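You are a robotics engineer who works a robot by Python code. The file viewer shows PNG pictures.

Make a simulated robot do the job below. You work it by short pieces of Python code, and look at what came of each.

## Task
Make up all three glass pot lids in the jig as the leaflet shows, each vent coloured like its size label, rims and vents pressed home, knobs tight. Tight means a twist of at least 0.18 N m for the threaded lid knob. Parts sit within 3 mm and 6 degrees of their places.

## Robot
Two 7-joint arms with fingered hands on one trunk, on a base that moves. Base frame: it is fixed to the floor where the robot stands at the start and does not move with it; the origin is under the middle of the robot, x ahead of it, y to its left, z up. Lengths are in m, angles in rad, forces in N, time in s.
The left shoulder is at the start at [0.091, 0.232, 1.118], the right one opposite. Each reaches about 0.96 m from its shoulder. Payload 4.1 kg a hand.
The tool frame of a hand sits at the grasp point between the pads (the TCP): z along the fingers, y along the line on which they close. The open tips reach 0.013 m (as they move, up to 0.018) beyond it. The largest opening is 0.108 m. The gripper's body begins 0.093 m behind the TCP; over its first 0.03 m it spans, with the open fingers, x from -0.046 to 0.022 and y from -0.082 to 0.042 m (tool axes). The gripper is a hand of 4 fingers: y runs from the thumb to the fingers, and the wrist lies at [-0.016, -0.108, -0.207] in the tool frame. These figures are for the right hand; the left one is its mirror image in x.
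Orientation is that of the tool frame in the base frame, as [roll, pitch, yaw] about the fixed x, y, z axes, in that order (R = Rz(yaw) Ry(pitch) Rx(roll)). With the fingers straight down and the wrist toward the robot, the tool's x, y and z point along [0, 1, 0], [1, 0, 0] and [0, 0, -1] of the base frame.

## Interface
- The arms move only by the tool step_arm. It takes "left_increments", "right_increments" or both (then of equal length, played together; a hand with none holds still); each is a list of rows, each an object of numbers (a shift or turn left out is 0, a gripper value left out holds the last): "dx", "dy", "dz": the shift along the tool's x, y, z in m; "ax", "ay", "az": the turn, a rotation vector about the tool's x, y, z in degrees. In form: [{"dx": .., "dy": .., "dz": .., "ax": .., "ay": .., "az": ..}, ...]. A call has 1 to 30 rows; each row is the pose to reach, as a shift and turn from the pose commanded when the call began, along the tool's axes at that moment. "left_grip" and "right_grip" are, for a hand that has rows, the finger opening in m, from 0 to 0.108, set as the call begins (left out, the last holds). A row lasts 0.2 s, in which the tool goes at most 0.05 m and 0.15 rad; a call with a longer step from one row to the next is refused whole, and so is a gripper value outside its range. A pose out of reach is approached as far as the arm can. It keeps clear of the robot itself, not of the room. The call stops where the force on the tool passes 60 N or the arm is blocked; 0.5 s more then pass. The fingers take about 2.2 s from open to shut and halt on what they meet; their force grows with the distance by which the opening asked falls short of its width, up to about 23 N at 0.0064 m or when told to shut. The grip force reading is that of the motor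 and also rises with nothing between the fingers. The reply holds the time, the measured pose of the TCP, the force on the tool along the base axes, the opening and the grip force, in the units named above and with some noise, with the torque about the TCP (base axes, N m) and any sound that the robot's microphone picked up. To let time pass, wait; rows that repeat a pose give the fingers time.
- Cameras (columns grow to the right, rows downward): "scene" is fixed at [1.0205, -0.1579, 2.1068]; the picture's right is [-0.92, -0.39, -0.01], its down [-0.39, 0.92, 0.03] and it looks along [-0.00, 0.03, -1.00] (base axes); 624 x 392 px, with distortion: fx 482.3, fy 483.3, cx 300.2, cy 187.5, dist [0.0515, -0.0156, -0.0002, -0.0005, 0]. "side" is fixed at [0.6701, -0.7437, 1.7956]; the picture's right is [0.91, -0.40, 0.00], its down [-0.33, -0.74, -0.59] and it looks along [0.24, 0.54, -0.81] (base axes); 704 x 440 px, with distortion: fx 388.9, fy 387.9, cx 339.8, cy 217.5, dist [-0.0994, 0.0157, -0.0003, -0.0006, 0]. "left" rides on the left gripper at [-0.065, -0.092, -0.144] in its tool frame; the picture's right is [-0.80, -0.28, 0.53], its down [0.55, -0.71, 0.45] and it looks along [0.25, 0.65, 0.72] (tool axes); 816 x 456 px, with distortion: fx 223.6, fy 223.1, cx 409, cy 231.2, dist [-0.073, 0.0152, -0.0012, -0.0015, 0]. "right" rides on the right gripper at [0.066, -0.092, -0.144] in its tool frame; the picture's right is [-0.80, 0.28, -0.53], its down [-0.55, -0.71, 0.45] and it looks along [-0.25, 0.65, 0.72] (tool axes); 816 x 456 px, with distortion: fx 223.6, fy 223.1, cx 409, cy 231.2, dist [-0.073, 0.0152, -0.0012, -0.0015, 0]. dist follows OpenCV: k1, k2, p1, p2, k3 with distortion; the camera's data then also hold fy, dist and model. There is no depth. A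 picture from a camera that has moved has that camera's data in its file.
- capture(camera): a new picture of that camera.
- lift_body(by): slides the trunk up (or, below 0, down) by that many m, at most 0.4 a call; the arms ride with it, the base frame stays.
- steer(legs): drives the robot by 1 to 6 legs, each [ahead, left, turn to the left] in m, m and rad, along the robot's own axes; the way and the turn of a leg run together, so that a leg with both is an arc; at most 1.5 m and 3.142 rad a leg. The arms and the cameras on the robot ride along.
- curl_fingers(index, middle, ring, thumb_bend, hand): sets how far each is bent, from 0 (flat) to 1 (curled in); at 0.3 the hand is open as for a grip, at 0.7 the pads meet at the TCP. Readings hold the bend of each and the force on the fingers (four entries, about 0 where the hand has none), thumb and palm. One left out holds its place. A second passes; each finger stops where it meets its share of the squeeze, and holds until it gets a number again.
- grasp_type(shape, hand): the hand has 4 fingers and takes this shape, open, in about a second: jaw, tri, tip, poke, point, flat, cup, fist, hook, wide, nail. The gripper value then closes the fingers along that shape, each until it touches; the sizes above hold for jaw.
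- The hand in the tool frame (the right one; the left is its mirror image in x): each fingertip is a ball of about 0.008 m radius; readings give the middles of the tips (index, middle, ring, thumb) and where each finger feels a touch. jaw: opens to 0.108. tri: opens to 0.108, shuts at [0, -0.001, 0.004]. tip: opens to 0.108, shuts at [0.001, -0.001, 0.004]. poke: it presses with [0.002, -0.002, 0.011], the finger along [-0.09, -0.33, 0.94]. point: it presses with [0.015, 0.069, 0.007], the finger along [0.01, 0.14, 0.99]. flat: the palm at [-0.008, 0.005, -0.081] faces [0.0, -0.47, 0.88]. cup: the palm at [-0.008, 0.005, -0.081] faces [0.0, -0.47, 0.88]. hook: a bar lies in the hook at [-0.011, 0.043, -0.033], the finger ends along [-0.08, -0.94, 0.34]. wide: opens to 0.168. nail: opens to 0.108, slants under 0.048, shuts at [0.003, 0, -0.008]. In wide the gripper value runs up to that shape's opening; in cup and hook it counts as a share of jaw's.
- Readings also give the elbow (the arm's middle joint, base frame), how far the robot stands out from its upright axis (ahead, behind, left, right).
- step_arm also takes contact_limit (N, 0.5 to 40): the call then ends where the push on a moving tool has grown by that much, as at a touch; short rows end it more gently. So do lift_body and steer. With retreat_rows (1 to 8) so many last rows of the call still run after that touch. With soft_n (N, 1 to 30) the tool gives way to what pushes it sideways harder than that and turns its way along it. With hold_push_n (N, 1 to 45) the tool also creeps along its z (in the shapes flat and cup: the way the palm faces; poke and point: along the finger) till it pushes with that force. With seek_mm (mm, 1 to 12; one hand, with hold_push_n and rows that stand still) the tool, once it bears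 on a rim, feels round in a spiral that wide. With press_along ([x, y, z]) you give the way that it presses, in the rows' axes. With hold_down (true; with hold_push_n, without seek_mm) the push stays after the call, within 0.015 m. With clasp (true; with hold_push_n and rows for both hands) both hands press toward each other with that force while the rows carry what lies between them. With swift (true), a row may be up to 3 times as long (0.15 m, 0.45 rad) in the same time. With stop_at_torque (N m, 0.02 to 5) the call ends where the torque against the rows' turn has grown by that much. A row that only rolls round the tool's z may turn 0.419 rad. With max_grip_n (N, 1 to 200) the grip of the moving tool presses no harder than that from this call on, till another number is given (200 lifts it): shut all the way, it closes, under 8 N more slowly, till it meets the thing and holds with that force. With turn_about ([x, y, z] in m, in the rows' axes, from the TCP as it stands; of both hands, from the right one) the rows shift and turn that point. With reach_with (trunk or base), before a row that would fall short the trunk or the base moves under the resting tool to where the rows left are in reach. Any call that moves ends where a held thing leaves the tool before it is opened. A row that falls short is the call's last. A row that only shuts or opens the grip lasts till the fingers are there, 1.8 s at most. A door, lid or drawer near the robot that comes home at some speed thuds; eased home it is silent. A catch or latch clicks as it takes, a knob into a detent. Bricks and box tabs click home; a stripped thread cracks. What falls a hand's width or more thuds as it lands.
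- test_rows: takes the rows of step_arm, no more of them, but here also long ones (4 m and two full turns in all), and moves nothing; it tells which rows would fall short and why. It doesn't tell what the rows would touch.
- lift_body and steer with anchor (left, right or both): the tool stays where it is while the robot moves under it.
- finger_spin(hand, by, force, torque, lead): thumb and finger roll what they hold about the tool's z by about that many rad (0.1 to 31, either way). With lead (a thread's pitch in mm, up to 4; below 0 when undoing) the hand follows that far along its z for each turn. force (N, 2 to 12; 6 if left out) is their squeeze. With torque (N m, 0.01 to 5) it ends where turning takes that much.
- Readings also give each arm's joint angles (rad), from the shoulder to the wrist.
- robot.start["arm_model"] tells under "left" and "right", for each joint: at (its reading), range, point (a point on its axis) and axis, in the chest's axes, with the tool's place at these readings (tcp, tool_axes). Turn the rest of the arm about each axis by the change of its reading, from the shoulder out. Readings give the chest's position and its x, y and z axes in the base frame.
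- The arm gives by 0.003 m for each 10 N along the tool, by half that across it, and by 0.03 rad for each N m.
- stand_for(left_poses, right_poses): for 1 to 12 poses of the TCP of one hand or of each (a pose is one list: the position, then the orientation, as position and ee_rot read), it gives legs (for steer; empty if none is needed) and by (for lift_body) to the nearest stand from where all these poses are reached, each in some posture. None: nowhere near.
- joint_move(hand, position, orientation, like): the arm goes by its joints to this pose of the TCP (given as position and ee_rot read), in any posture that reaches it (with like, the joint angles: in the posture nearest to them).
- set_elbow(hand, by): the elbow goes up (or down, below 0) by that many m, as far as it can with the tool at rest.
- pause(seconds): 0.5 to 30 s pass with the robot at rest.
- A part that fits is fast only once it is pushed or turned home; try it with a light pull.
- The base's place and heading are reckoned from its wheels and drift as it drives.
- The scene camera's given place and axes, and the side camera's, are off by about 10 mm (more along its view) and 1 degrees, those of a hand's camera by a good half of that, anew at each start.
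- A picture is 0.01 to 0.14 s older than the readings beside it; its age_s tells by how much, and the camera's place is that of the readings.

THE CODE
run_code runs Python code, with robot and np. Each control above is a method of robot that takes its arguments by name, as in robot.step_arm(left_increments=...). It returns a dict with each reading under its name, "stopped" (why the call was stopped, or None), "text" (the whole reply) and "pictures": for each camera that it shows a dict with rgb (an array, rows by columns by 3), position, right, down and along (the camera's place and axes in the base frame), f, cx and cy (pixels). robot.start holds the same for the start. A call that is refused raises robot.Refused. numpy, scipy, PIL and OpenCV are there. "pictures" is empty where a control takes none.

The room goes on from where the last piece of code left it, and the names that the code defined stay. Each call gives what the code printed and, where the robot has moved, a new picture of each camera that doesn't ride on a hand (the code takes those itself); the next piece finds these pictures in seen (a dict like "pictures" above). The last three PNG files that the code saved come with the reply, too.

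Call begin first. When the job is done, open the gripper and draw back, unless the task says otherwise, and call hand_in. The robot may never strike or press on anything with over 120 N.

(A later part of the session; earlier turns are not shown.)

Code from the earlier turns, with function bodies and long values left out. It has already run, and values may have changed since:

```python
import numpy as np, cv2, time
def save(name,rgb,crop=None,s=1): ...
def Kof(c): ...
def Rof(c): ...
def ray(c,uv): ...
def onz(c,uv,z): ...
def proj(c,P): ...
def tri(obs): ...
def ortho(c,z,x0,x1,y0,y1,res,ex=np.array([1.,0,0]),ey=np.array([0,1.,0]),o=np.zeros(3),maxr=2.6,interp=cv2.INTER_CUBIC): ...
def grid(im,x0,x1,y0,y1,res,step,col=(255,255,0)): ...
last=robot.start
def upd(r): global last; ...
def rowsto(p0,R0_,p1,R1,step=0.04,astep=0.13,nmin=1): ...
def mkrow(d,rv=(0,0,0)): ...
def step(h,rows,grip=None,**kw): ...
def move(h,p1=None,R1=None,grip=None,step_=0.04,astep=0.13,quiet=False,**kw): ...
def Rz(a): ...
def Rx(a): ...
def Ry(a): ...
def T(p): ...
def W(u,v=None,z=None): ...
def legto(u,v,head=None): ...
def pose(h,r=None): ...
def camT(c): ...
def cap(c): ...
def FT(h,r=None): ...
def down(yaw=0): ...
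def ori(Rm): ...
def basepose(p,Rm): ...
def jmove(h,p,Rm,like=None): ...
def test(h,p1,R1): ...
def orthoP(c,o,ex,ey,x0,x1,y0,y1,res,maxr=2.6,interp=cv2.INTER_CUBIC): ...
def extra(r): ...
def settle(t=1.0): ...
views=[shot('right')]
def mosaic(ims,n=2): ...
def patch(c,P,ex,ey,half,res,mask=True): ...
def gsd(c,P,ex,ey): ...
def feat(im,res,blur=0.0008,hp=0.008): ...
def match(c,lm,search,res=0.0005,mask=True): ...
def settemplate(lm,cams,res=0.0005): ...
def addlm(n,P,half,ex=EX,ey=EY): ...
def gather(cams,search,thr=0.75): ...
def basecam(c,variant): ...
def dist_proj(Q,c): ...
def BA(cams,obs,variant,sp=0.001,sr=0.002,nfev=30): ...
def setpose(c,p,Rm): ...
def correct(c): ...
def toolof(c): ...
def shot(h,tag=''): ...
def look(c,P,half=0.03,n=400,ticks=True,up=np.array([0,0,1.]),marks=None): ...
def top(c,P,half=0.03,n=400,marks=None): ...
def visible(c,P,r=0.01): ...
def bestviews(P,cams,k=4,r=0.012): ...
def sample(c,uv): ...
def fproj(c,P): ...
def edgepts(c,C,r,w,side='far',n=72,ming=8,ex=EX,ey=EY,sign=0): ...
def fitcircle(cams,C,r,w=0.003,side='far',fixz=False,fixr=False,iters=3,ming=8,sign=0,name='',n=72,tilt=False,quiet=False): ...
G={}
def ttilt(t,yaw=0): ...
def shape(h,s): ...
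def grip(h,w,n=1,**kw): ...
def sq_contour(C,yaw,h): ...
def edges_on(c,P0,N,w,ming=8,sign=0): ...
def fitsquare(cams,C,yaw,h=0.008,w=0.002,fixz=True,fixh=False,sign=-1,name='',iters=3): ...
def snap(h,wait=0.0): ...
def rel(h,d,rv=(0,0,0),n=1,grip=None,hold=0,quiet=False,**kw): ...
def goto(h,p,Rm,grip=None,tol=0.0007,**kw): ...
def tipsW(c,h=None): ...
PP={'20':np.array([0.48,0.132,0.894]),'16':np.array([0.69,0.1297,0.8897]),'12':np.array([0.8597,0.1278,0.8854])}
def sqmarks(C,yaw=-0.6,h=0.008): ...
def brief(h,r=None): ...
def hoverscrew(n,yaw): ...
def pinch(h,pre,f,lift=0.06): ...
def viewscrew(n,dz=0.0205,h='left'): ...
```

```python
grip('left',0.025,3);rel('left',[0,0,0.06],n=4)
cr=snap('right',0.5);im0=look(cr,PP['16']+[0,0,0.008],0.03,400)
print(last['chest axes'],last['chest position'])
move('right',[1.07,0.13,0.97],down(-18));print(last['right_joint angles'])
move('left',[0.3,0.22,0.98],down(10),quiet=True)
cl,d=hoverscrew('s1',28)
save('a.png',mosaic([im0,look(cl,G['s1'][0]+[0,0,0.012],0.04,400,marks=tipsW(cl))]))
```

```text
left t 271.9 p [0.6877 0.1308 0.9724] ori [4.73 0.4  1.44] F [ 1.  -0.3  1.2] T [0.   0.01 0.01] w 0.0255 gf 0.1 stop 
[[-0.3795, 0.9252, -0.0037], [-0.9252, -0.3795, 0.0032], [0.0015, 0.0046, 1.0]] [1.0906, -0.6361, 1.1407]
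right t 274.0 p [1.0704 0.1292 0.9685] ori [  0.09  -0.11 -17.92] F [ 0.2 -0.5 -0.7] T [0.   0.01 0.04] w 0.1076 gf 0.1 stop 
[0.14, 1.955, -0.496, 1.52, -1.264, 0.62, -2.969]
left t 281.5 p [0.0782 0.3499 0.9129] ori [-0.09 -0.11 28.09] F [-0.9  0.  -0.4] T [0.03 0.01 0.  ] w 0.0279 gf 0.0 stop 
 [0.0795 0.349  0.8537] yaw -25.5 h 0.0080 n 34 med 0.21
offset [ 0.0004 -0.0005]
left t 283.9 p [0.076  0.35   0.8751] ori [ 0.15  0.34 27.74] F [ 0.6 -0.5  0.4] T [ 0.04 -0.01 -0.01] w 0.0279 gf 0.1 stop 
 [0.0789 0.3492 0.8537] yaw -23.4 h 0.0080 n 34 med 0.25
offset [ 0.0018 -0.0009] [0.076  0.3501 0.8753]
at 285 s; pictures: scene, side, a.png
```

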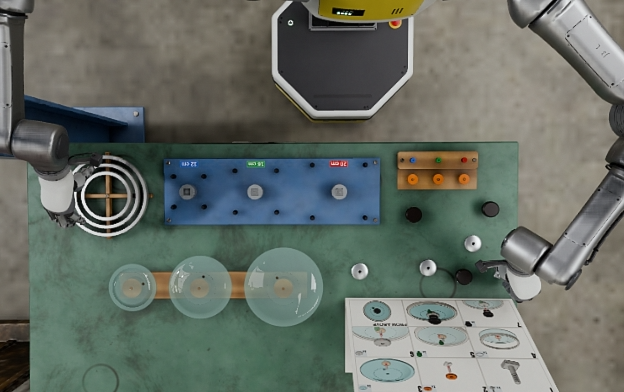

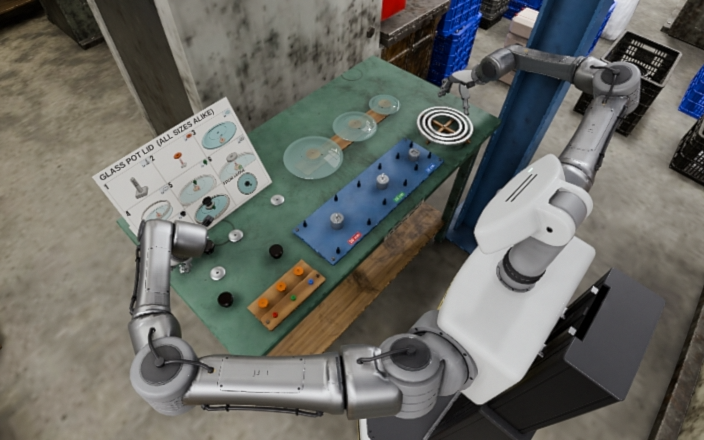

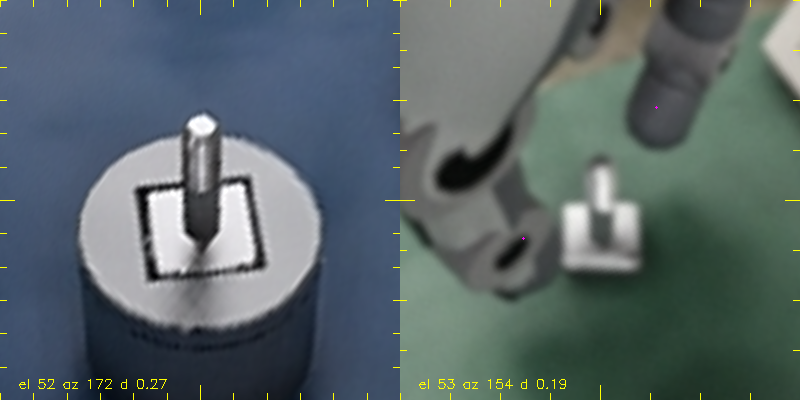

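```python
rel('left',[0.0017,-0.0009,-0.001],hold=1)
pinch('left',0.013,7)
print(T(last['right_elbow']))
r=upd(robot.set_elbow(hand='right',by=0.12));print(r['right_joint angles'],T(r['right_elbow']),r['stands out'],extra(r))
move('left',[0.15,0.27,0.98],down(15),quiet=True)
move('left',[0.6,0.13,0.98],down(-20),quiet=True)
move('left',[0.858,0.128,0.97],down(-31),quiet=True)
goto('left',[0.858,0.129,0.916],Rz(-31)@Rx(3)@down(0))
cl,cr,H=viewscrew('12')
```

```text
left t 285.0 p [0.0798 0.3488 0.8744] ori [ 0.21  0.23 27.86] F [0.9 0.7 0.5] T [ 0.01 -0.02 -0.01] w 0.0279 gf 0.1 stop 
left t 288.3 p [0.0799 0.3487 0.8743] ori [ 0.15  0.4  27.69] F [-0.4 -0.4 -0.1] T [ 0.01 -0.    0.02] w 0.0046 gf 7.1 stop 
[[-0.0022, 0.0088, 0.0038], [0.0094, -0.0046, -0.0597], [0.0265, -0.0066, -0.0673], [-0.0013, -0.0079, 0.0028]] [5.4, 0.0, 0.1, 0.0, 5.5, 0.0]
left t 290.1 p [0.0794 0.3484 0.9342] ori [ 0.09  0.11 27.92] F [-0.2 -0.3 -0.1] T [ 0.   -0.02  0.  ] w 0.0046 gf 6.9 stop 
[5.3, 0.0, 0.0, 0.1, 5.5, 0.0]
[ 1.0191 -0.3004  1.272 ]
[-0.23, 1.984, -0.182, 1.491, -1.183, 0.574, -3.011] [ 1.0145 -0.2945  1.2843] [0.783, 0.289, 0.577, 0.736] ['left_touch: [[-0.0001, 0.0039, 0.0049], -, -, [0.0, -0.0017, 0.0039]]', 'right hand out of reach, approached as far as the arm can: row 1']
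left t 301.0 p [0.8487 0.1325 0.938 ] ori [  1.75   0.11 -30.65] F [0.5 0.4 0.1] T [-0.01 -0.02  0.01] w 0.004 gf 3.3 stop  left hand out of reach, approached as far as the arm can: row 1 (row 1: the arm would meet the robot's body; short by 0.025 m and 0.017 rad)
tool [0.8483 0.1323 0.9382] [  1.72   0.11 -30.65]
at 302 s; pictures: scene, side, a.png
```

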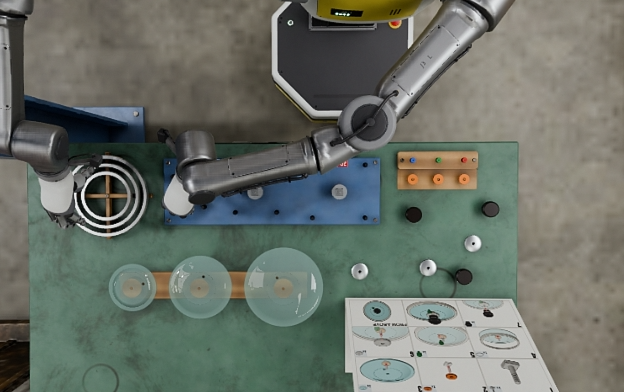

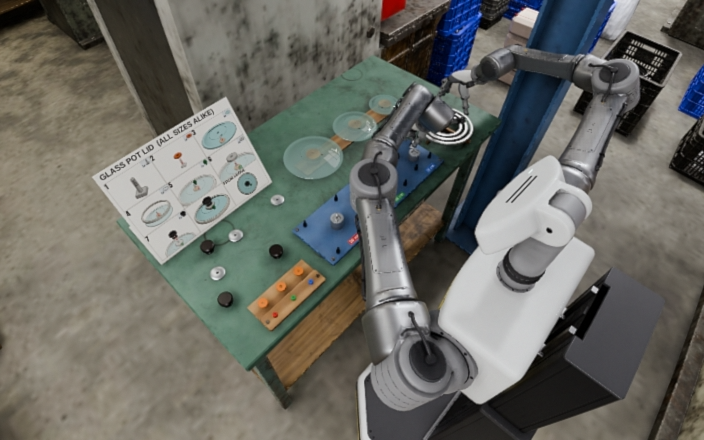

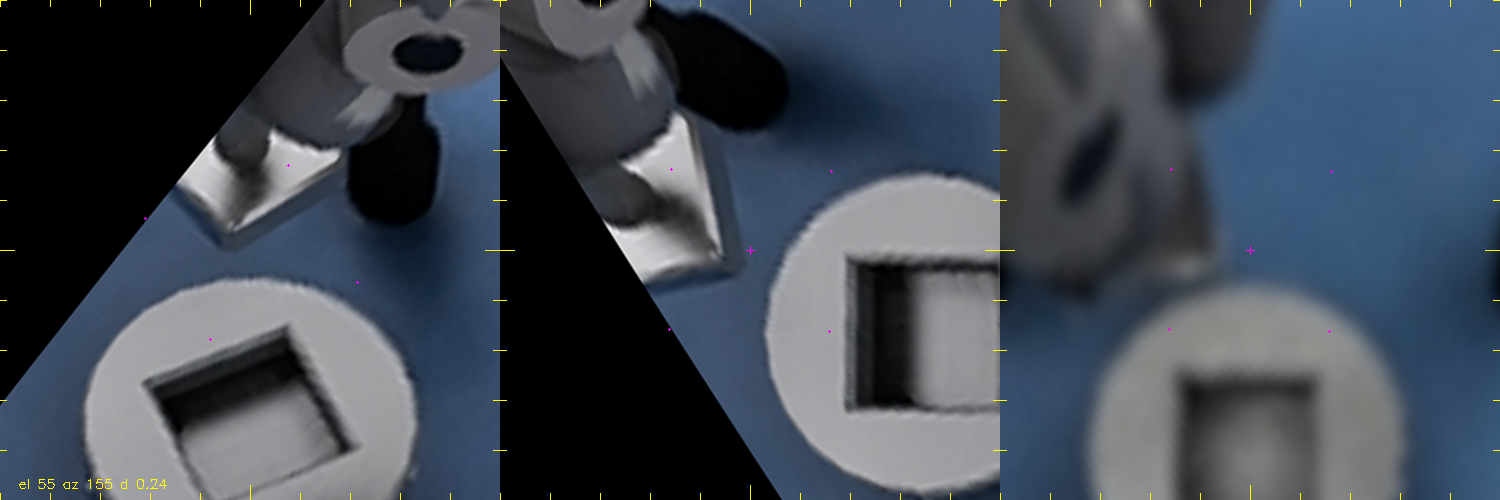

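```python
print(last['left_finger forces'],last['left_joint angles'],last['trunk travel left (down, up)'])
Rn=Rz(-45)@Rx(3)@down(0)
print(test('left',[0.858,0.128,0.905],Rn))
```

```text
[2.4, 0.1, 0.0, 0.0, 2.3, 0.1] [1.801, -0.291, -1.159, 0.714, -2.114, 1.159, -2.22] [-0.641, 0.299]
every row is in reach
left fingertips at the last pose, as now bent (base frame): [[1.296, 0.01, 0.901], [1.28, 0.0, 0.963], [1.263, 0.004, 0.97], [1.289, -0.006, 0.901]]
at 302 s; pictures: scene, side
```

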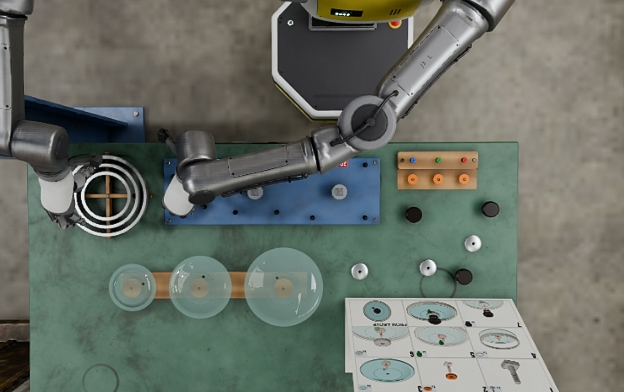

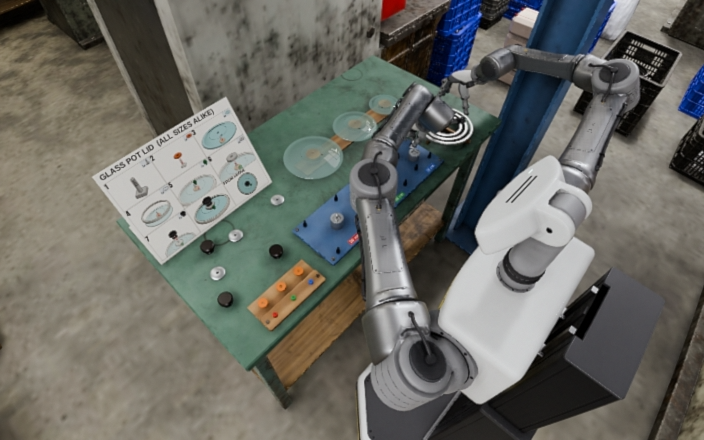

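```python
move('left',[0.858,0.128,0.917],Rn,step_=0.008,astep=0.06)
print(last['left_finger forces'],last['left_fingertips'])
move('right',[1.06,0.08,0.97],down(-20));print(last['right_joint angles'])
cl,cr,H=viewscrew('12')
```

```text
left t 303.0 p [0.8568 0.1241 0.918 ] ori [  2.84  -0.23 -45.03] F [ 0.5  0.3 -0.4] T [-0.03  0.01  0.  ] w 0.004 gf 3.5 stop 
[2.1, 0.1, 0.0, 0.0, 2.2, 0.0] [[-0.0019, 0.0082, 0.0044], [0.0108, -0.0028, -0.0575], [0.0276, -0.0055, -0.0656], [-0.0006, -0.0098, 0.0027]]
right t 304.1 p [1.0603 0.0785 0.9747] ori [  0.32   0.06 -20.27] F [-0.5  0.5  0. ] T [0.01 0.01 0.01] w 0.1076 gf 0.0 stop 
[0.29, 2.173, -0.84, 1.709, -1.077, 0.422, -2.997]
tool [0.8556 0.1233 0.9167] [  2.86  -0.08 -44.85]
at 305 s; pictures: scene, side, a.png
```

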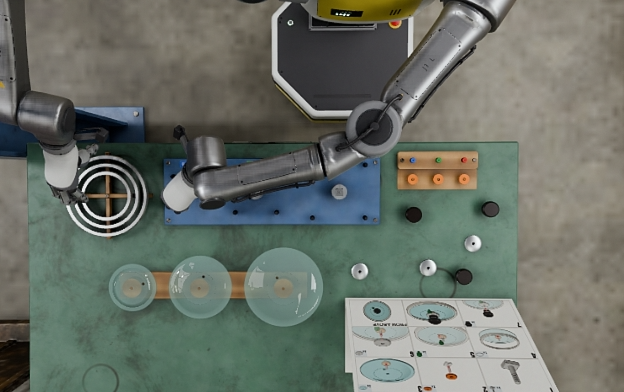

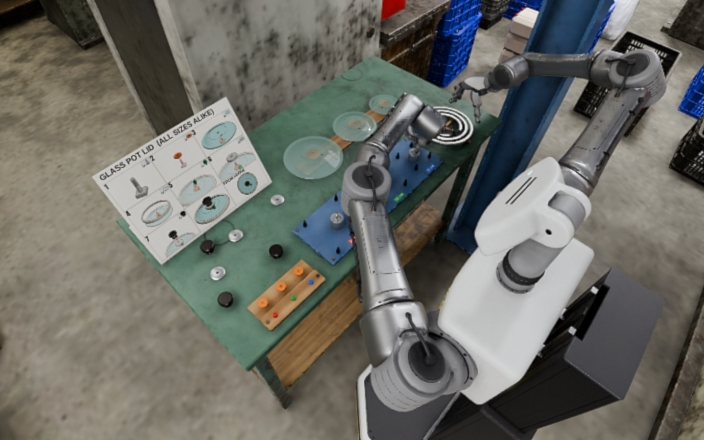

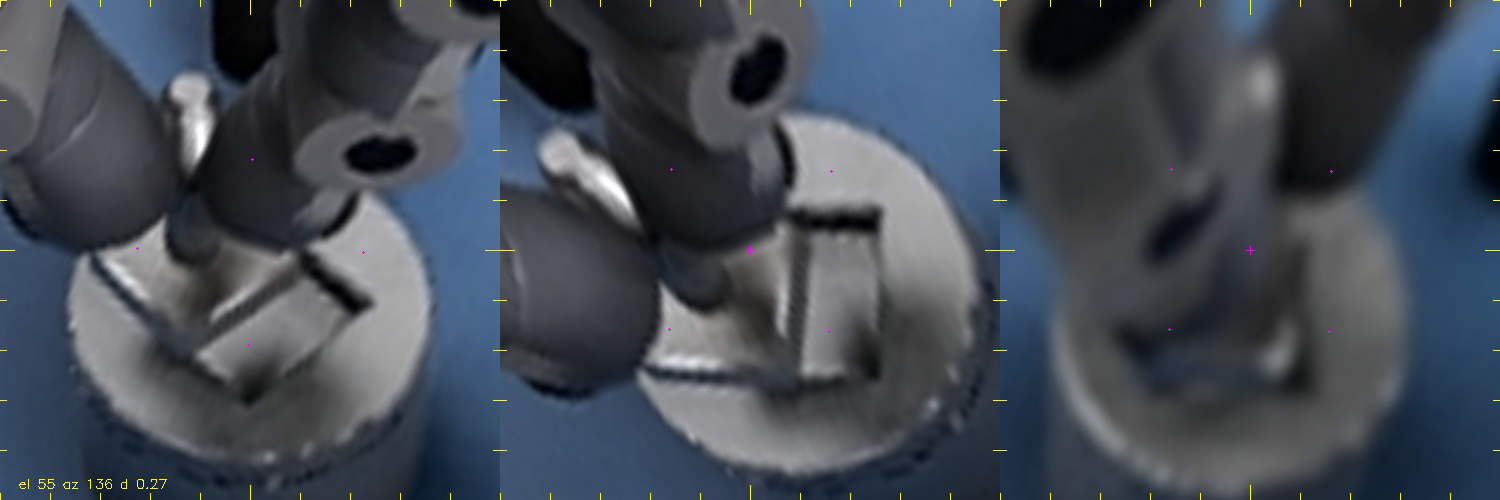

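```python
rel('left',[0.0042,0.0039,-0.003],[0,0,3.0],n=3)
cl,cr,H=viewscrew('12');print(last['left_finger forces'])
```

```text
left t 305.5 p [0.8607 0.1258 0.9145] ori [  2.9    0.17 -42.34] F [ 0.5 -0.3  0. ] T [ 0.03 -0.02 -0.02] w 0.004 gf 3.2 stop 
tool [0.8605 0.1261 0.9142] [  3.     0.15 -42.34]
[2.1, 0.0, 0.0, 0.0, 2.2, 0.0]
at 306 s; pictures: scene, side, a.png
```

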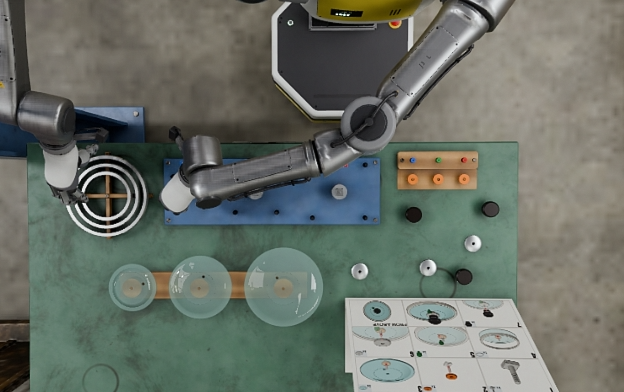

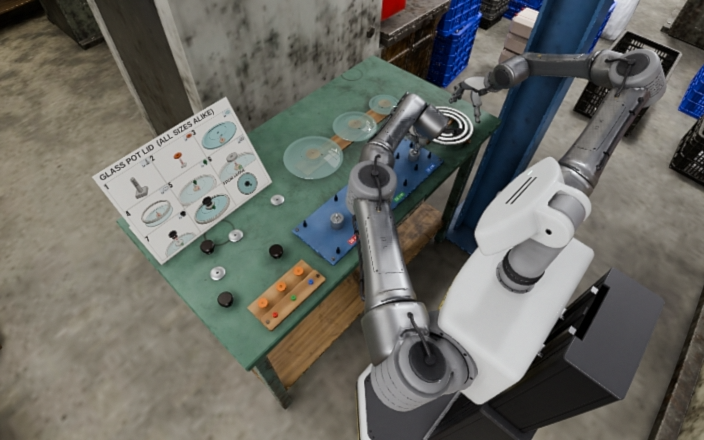

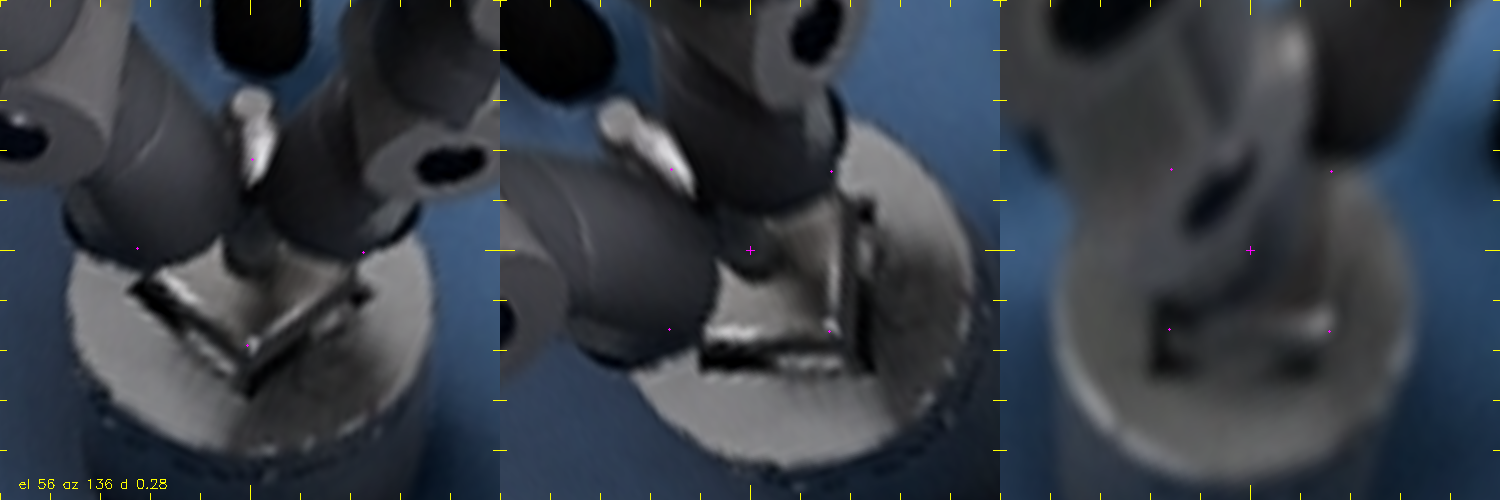

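```python
rel('left',[-0.0006,0.0004,-0.001],hold=1)
rel('left',[0,0,-0.009],n=12,contact_limit=2)
cl,cr,H=viewscrew('12');print(last['left_finger forces'],last['left_mean force'])
```

```text
left t 306.7 p [0.8599 0.1262 0.9136] ori [  2.96   0.11 -42.45] F [-0.1 -0.5  0. ] T [ 0.01  0.04 -0.01] w 0.0039 gf 3.4 stop 
left t 309.7 p [0.859  0.1268 0.9065] ori [  2.96   0.11 -42.34] F [-0.5 -0.7  1. ] T [ 0.   -0.02 -0.03] w 0.0037 gf 4.0 stop stopped in row 12 (left hand): the force on the tool changed by as much as was asked; the commanded pose now l
tool [0.8597 0.127  0.9058] [  2.93   0.15 -42.39]
[2.6, 0.0, 0.1, 0.0, 3.0, 0.0] [0.68, -0.91, 1.28]
at 310 s; pictures: scene, side, a.png
```

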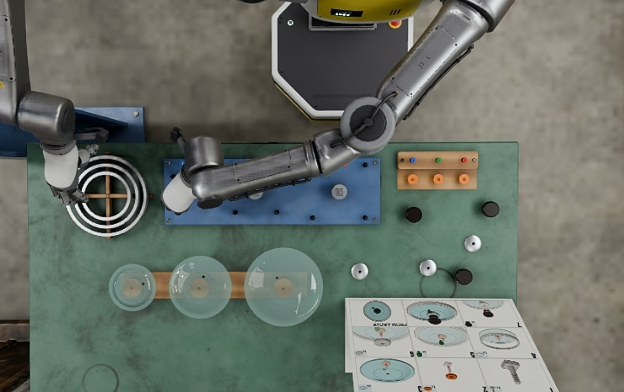

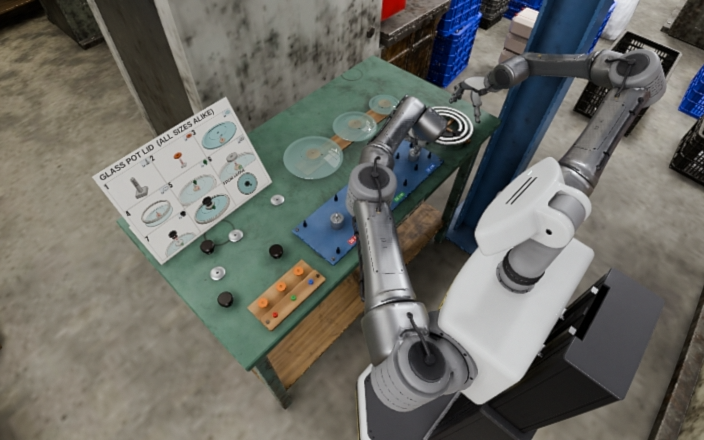

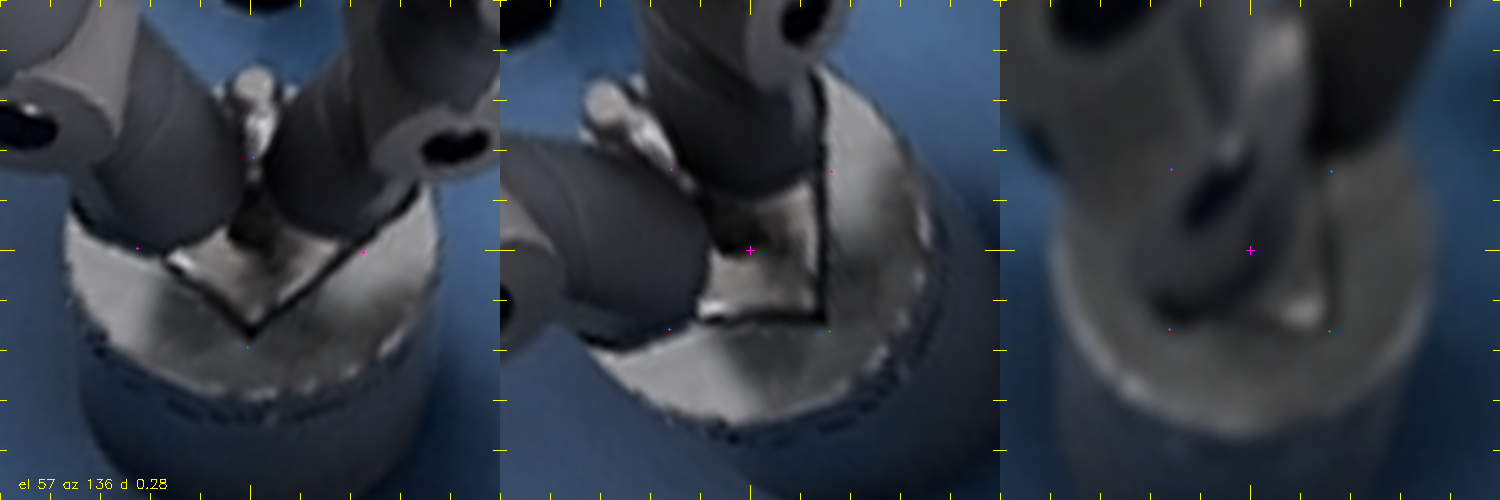

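```python
grip('left',0.025,3);rel('left',[-0.005,0,0.06],n=4)
cr=snap('right',0.5);im0=look(cr,PP['12']+[0,0,0.008],0.03,400)
move('left',[0.5,0.13,1.02],down(-10),quiet=True)
move('left',[0.0,0.12,1.02],down(-5))
move('right',[0.8,0.13,1.02],down(-10),quiet=True)
shape('right','tri')
move('right',[0.45,0.13,1.0],down(20),grip=0.04);print(last['right_joint angles'],T(last['right_elbow']))
goto('right',[0.2933,0.1039,0.91],down(30));print(last['right_joint angles'],last['right_fingertips'])
cr=snap('right',0.5);cl=snap('left')
save('a.png',cr['rgb'],s=1.4)
save('b.png',mosaic([im0,look(views[4],[0.30,0.08,0.857],0.05,400),look(views[5],[0.30,0.08,0.857],0.05,400),look(cl,[0.29,0.10,0.88],0.05,400)],4))
```

```text
left t 313.8 p [0.8552 0.1265 0.9649] ori [  2.9    0.23 -41.88] F [-0.5  0.1 -0.2] T [-0.    0.04  0.  ] w 0.023 gf 0.0 stop 
left t 320.0 p [-0.003   0.1219  1.02  ] ori [ 0.09 -0.34 -4.92] F [-0.6  0.1  0.5] T [-0.   -0.01  0.01] w 0.023 gf 0.0 stop 
right t 325.5 p [0.5664 0.1321 1.0085] ori [-0.21  0.   10.33] F [-0.3  0.1 -0.8] T [-0.01  0.03 -0.01] w 0.0401 gf 0.1 stop  right hand out of reach, approached as far as the arm can: row 7 (row 7: joint 1, 2 at its end (1 is at the shoulder); short by 0.039 m and 0.052 rad)
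[-1.152, 2.56, 1.388, 2.016, -1.742, 0.979, -1.979] [ 0.8924 -0.1005  1.3223]
right t 327.4 p [0.5665 0.1319 1.0085] ori [-0.21  0.   10.33] F [-0.5  0.6 -0.4] T [-0.02  0.01  0.01] w 0.0415 gf 0.0 stop  right hand out of reach, approached as far as the arm can: row 1 (row 1: joint 1, 2 at its end (1 is at the shoulder); short by 0.037 m and 0.035 rad)
[-1.152, 2.559, 1.386, 2.016, -1.742, 0.977, -1.979] [[0.0089, 0.0274, 0.0044], [-0.0097, 0.0278, 0.0036], [-0.0271, -0.0081, -0.0582], [-0.0021, -0.0282, 0.0031]]
at 328 s; pictures: scene, side, a.png, b.png
```

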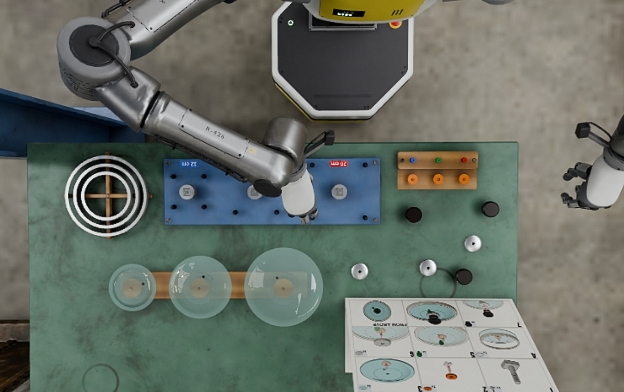

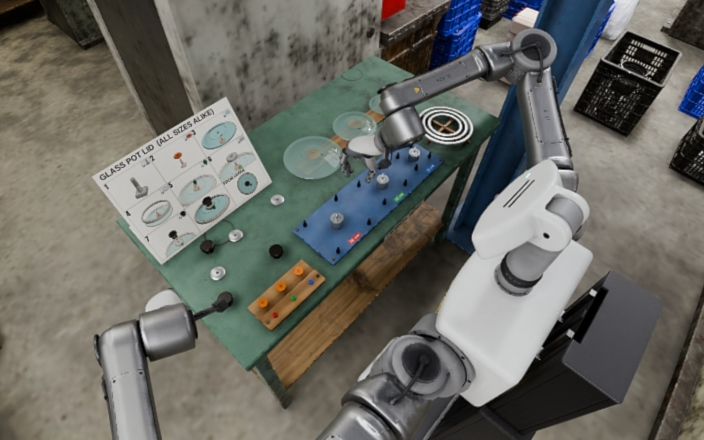

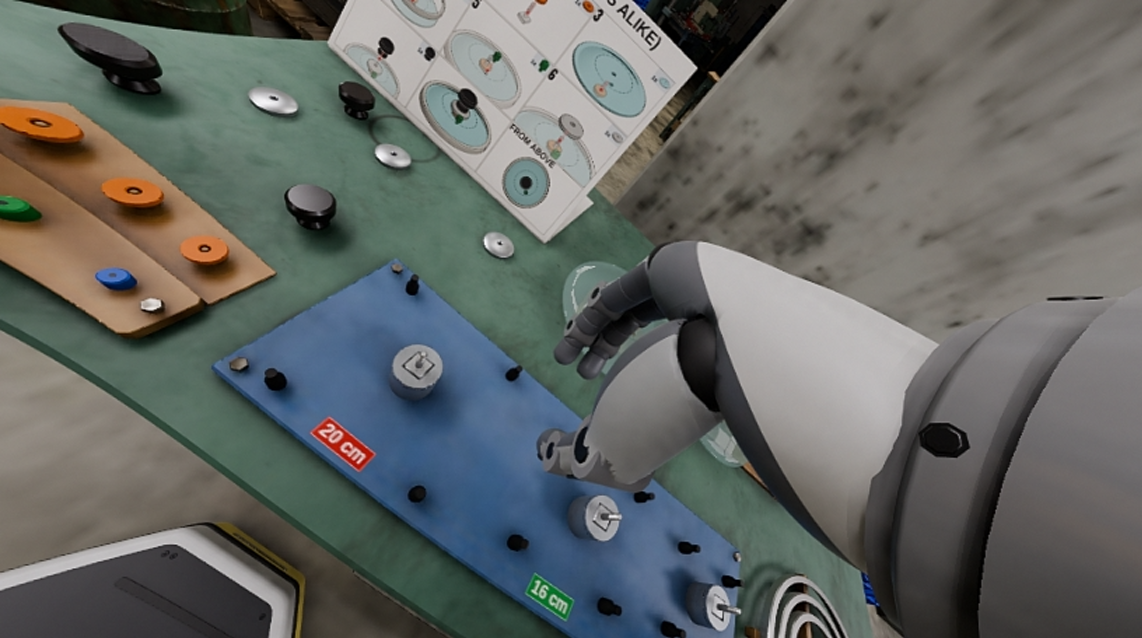

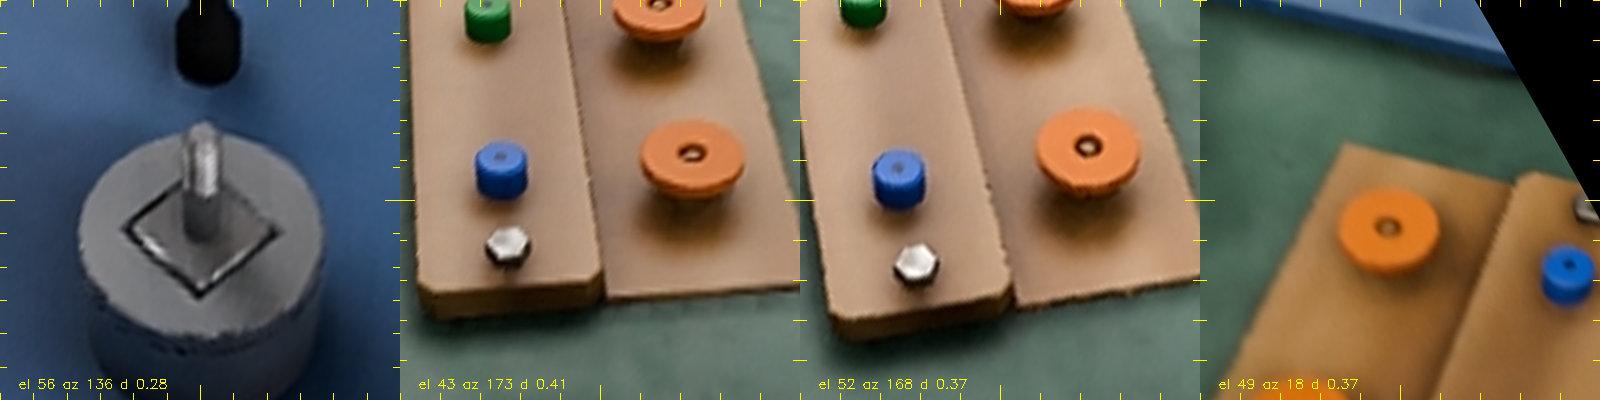

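```python
class Short(Exception): pass
def step(h,rows,grip=None,**kw):
    a={h+'_increments':rows}
    if grip is not None: a[h+'_grip']=float(grip)
    r=upd(robot.step_arm(**a,**kw))
    if 'out of reach' in r['text']:
        brief(h); print(r[h+'_joint angles']); raise Short('fell short')
    if r['stopped'] and 'contact_limit' not in kw and 'stop_at_torque' not in kw and 'seek_mm' not in kw:
        brief(h); raise Short(r['stopped'])
    return r
move('right',[0.66,0.13,1.10],down(0))
jmove('right',[0.62,0.13,1.10],down(5),like=[1.4,1.3,-1.1,2.0,-1.85,1.3,-2.1]);print(last['right_joint angles'],T(last['right_elbow']))
move('right',[0.35,0.11,1.0],down(25),grip=0.04);print(last['right_joint angles'],T(last['right_elbow']))
goto('right',[0.2933,0.1039,0.905],down(30));print(last['right_joint angles'],last['right_fingertips'])
cr=snap('right',0.5);cl=snap('left')
q=fitcircle([cr],*G['w2'],0.002,fixz=True,side='all');p,Rm=toolof(cr);print(Rm.T@(q[0]-p))
save('b.png',mosaic([look(cr,[0.293,0.104,0.88],0.05,500,marks=tipsW(cr)),look(cl,[0.293,0.104,0.88],0.05,500,marks=tipsW(cr))],2))
```

```text
right t 329.3 p [0.661  0.1292 1.0996] ori [0.32 0.11 0.36] F [ 0.6 -0.2 -0.6] T [ 0.   -0.02 -0.01] w 0.0416 gf 0.1 stop 
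right t 334.1 p [0.6199 0.1289 1.1003] ori [ 0.09 -0.06  5.05] F [ 0.4 -0.7 -0.1] T [ 0.    0.01 -0.02] w 0.0416 gf 0.1 stop 
[1.545, 1.342, -0.976, 2.086, -1.705, 1.463, -2.114] [ 0.955  -0.0922  1.2553]
right t 336.8 p [0.3499 0.1089 1.001 ] ori [-0.21  0.29 24.88] F [ 0.3  0.7 -1.6] T [0.01 0.01 0.01] w 0.0416 gf 0.0 stop 
[1.628, 0.634, -1.15, 1.953, -1.981, 1.429, -1.899] [0.7424 0.0678 1.2143]
right t 340.2 p [0.2935 0.1035 0.9048] ori [ 0.09  0.11 29.98] F [-0.4 -0.2 -0.5] T [0.   0.   0.02] w 0.0416 gf 0.0 stop 
[1.534, 0.459, -1.279, 1.88, -2.176, 1.328, -1.876] [[0.0089, 0.0274, 0.0044], [-0.0097, 0.0278, 0.0036], [-0.0271, -0.0081, -0.0582], [-0.0021, -0.0282, 0.0031]]
 [0.2928 0.1043 0.8645] r 0.0128 views 1 n 72 med 0.18 mm tilt 
[0.0003 0.0001 0.04  ]
at 341 s; pictures: scene, side, b.png
```

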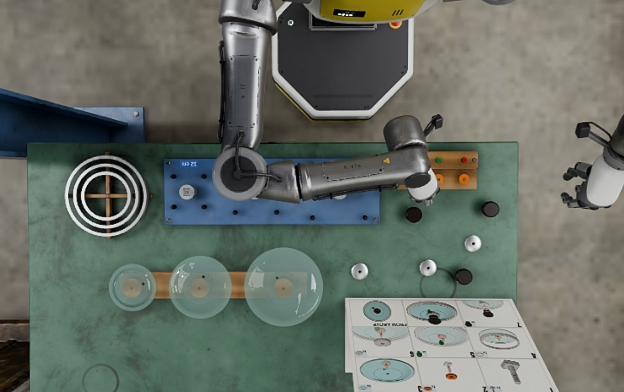

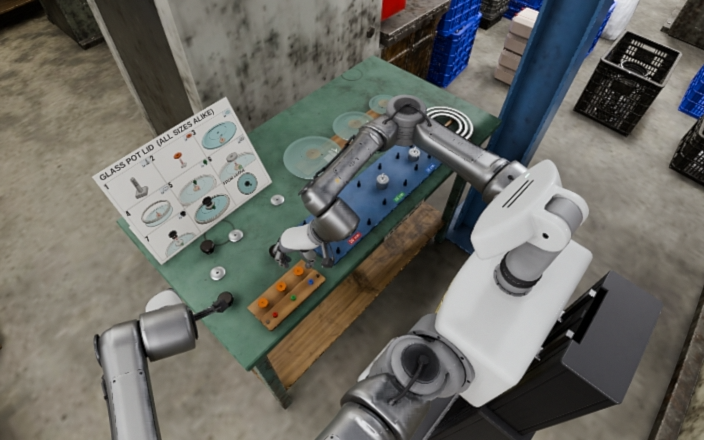

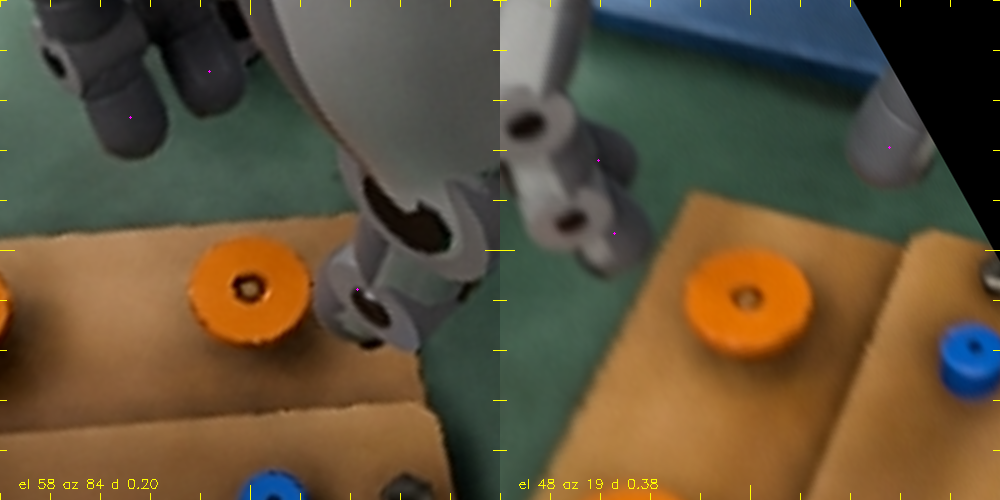

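```python
def intool(c,P):
    p,Rm=toolof(c); return Rm.T@(np.array(P)-p)
def center_on(h,C,r,tt,w=0.002,side='far',sign=0,wait=0.6):
    """offset (bench) that brings tool point tt onto the circle's centre"""
    c=snap(h,wait); q=fitcircle([c],C,r,w,fixz=True,fixr=True,side=side,sign=sign,quiet=True); p,Rm=toolof(c)
    d=q[0]-(p+Rm@np.array(tt)); print('centre',q[0],'offset',d*1000); return d,c
def pickwasher(n,yaw=50):
    C=G[n][0]; tt=[-0.0004,0.0004,0.0022]
    goto('right',[C[0],C[1],0.895],down(yaw),grip=0.033)
    d,c=center_on('right',C,0.0129,tt)
    rel('right',d+[0,0,0.008],n=3,contact_limit=4)
    d,c=center_on('right',C,0.0129,tt)
    rel('right',d,n=3,contact_limit=4)
    d,c=center_on('right',C,0.0129,tt)
    return d,c
d,cr=pickwasher('w2');cl=snap('left');print(tipsW(cr))
save('b.png',mosaic([look(cr,G['w2'][0],0.04,500,marks=tipsW(cr)),look(cl,G['w2'][0],0.04,500,marks=tipsW(cr))],2))
```

```text
right t 343.7 p [0.2917 0.1025 0.8942] ori [-0.38  0.34 49.92] F [-0.9 -0.1 -0.4] T [-0.01  0.01 -0.02] w 0.0303 gf 0.0 stop 
centre [0.2941 0.1036 0.8645] offset [  2.4801   0.5722 -27.8226]
right t 345.6 p [0.2934 0.1041 0.8745] ori [-0.38  0.34 49.92] F [0.5 0.4 0.2] T [-0.03 -0.01  0.05] w 0.0303 gf 0.0 stop 
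centre [0.2938 0.1037 0.8645] offset [ 0.6038 -0.8448 -7.8041]
right t 347.1 p [0.2945 0.1043 0.8681] ori [-0.38  0.34 49.97] F [ 0.1  0.3 -0.8] T [0.03 0.01 0.01] w 0.0303 gf 0.1 stop 
centre [0.293  0.1052 0.8645] offset [-0.8618  0.0338 -1.2702]
[[0.2704 0.1126 0.8627]
 [0.2821 0.1267 0.8645]
 [0.3178 0.1213 0.9284]
 [0.3144 0.0905 0.8648]]
at 348 s; pictures: scene, side, b.png
```

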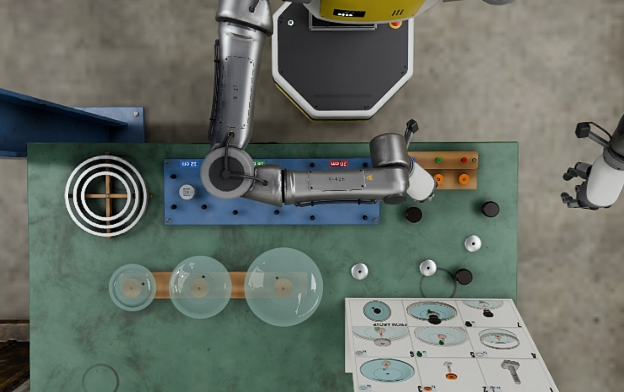

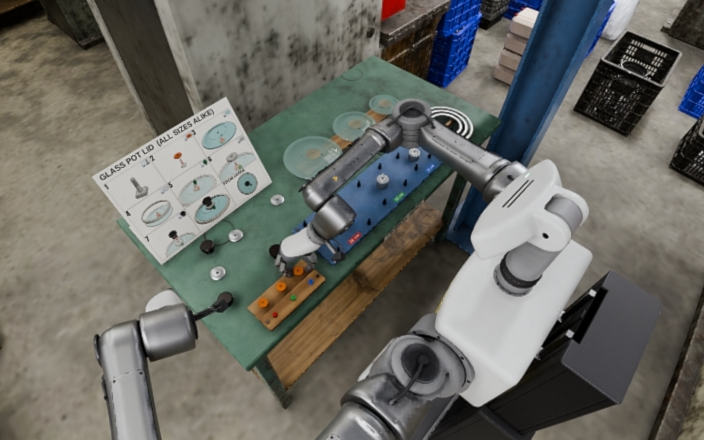

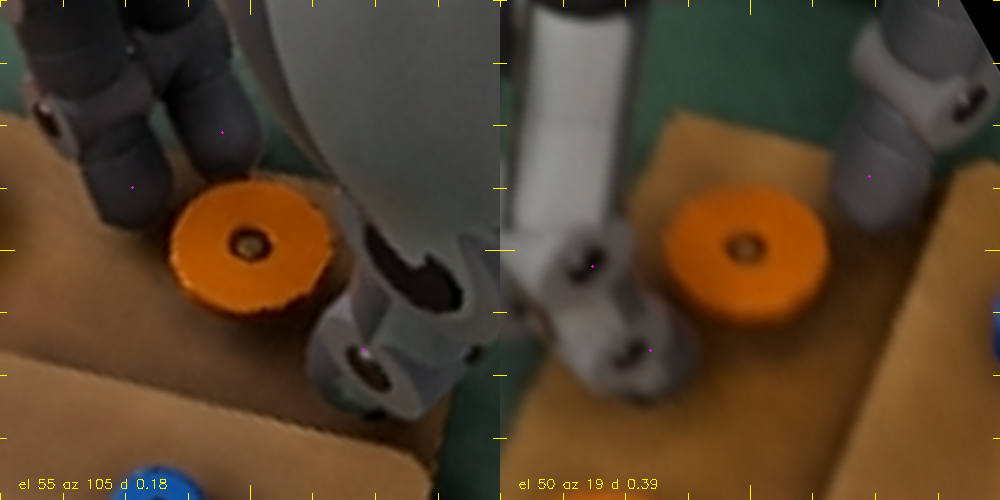

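```python
rel('right',[-0.0005,0,-0.0012],hold=1)
r=grip('right',0.0,3,max_grip_n=6);brief('right');print(r['right_fingertips'],r['right_finger forces'],r.get('right_touch'))
c0=snap('right',0.5)
rel('right',[0,0,0.03],n=6);print(last['right_finger forces'])
cr=snap('right',0.6);cl=snap('left');p,Rm=toolof(cr)
P=p+Rm@np.array([0,0,0.002])
q=fitcircle([cr,cl],P,0.0129,0.002,fixr=True,tilt=True);print(intool(cr,q[0]))
save('b.png',mosaic([look(c0,G['w2'][0],0.03,400),look(cr,P,0.03,400),look(cl,P,0.03,400)],3))
```

```text
right t 348.2 p [0.2944 0.1039 0.867 ] ori [-0.38  0.34 49.92] F [ 0.2 -1.2 -0.5] T [ 0.02  0.03 -0.03] w 0.0303 gf 0.0 stop 
right t 349.9 p [0.2943 0.1035 0.8659] ori [-0.38  0.34 49.92] F [-0.   0.7  0.6] T [ 0.06 -0.01  0.02] w 0.0191 gf 6.2 stop 
[[0.0092, 0.016, 0.0035], [-0.0087, 0.0176, 0.0041], [-0.0266, -0.0066, -0.0678], [-0.0001, -0.018, 0.0035]] [3.6, 3.1, 0.0, 0.1, 5.8, 0.0] [[0.0059, 0.0123, 0.0038], [-0.0059, 0.0127, 0.0037], None, [-0.0008, -0.0107, 0.0028]]
right t 352.1 p [0.2944 0.1016 0.8966] ori [-0.38  0.34 49.92] F [ 0.4 -0.1 -0.3] T [ 0.03 -0.03  0.  ] w 0.0174 gf 6.3 stop 
[3.3, 2.9, 0.0, 0.0, 5.6, 0.0]
 [0.2936 0.1038 0.8932] r 0.0129 views 2 n 76 med 0.29 mm tilt [15.13 -5.84]
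[-0.0006  0.0011  0.004 ]
at 353 s; pictures: scene, side, b.png
```

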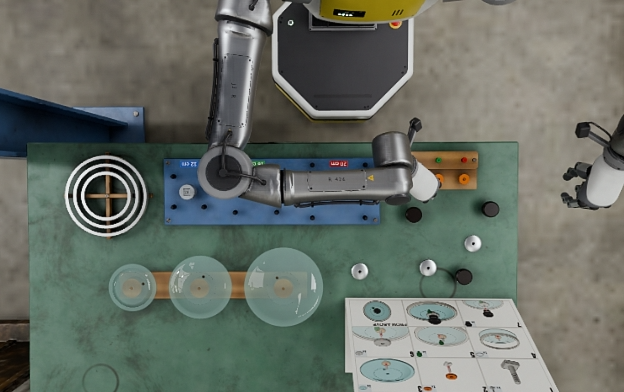

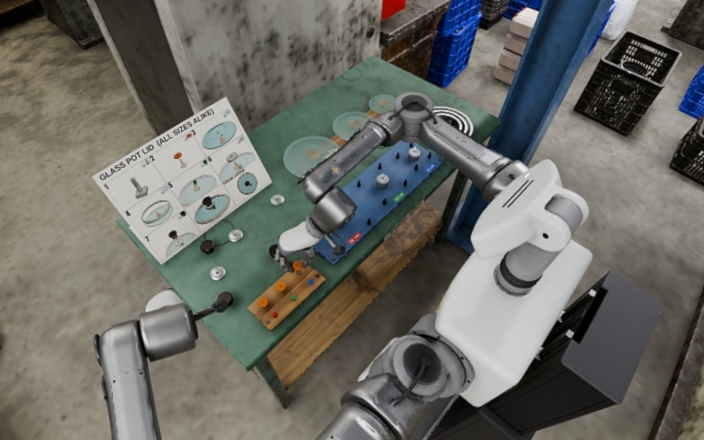

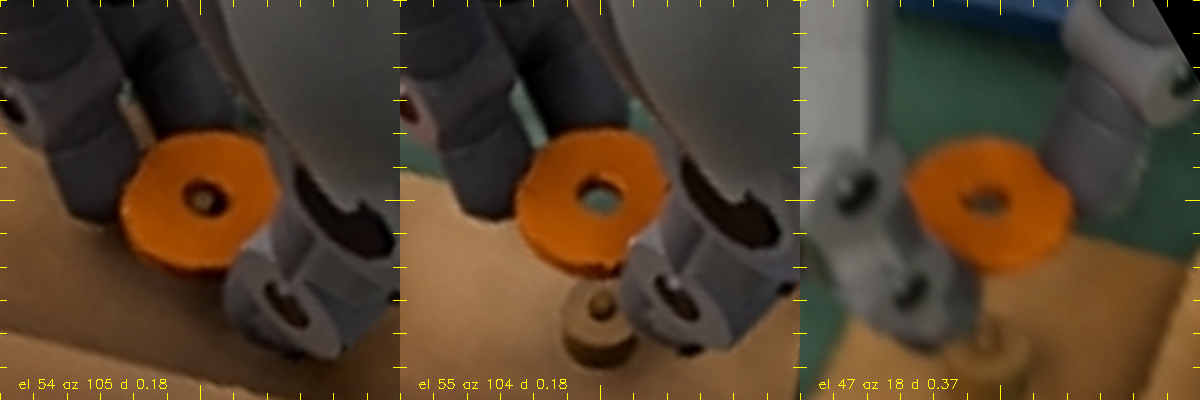

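```python
def circ(C,r,n=16):
    a=np.linspace(0,2*np.pi,n,endpoint=False); return np.array(C)+r*np.stack([np.cos(a),np.sin(a),0*a],1)
TIP={n:PP[n]+[0,0,0.025] for n in PP}
move('right',[0.3,0.11,0.97],down(40),quiet=True)
move('right',[0.86,0.128,0.97],down(-5),quiet=True);print(last['right_joint angles'])
move('left',[0.3,0.2,1.0],down(-15),quiet=True)
move('left',[0.64,0.2,0.97],down(-20));print(last['left_joint angles'])
goto('right',TIP['12']+[0,0,0.016],down(-5))
def viewhold(n,zt,r,h='right',half=0.025,ref=True):
    o='right' if h=='left' else 'left'
    ca=snap(h,0.6);cb=snap(o)
    if ref:
        for c in(ca,cb):
            q=fitcircle([c],PP[n],0.0187,0.002,fixz=True,fixr=True,quiet=True)
            if q is not None and np.linalg.norm(PP[n]-q[0])<0.003: print(c['hand'],'bias',(q[0]-PP[n])*1000); c['position']=c['position']+PP[n]-q[0]
    p,Rm=toolof(ca);print('tool',p,ori(Rm))
    H=np.array([*TIP[n][:2],p[2]-zt]); mk=np.r_[circ(H,r),[TIP[n]]]
    save('a.png',mosaic([top(ca,H,half,500,marks=mk),top(cb,H,half,500,marks=mk)],2))
    return ca,cb,H
ca,cb,H=viewhold('12',0.0025,0.0129)
```

```text
[1.133, 1.855, -1.178, 1.998, -1.712, 0.855, -2.477]
left t 362.6 p [0.6441 0.2017 0.9711] ori [ -0.03  -0.06 -19.87] F [-0.2  0.3  0.3] T [-0.   -0.01 -0.05] w 0.023 gf 0.0 stop 
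[1.909, 0.272, -1.541, 1.314, -1.808, 1.093, -1.904]
right t 366.5 p [0.8573 0.1286 0.9258] ori [ 0.09  0.   -4.97] F [ 0.1 -0.3  0.2] T [-0.   -0.01 -0.01] w 0.0168 gf 6.1 stop 
right bias [-0.4581 -0.5267  0.    ]
left bias [-0.3965  1.0154 -0.    ]
tool [0.8578 0.129  0.9254] [ 0.03  0.05 -5.01]
at 367 s; pictures: scene, side, a.png
```

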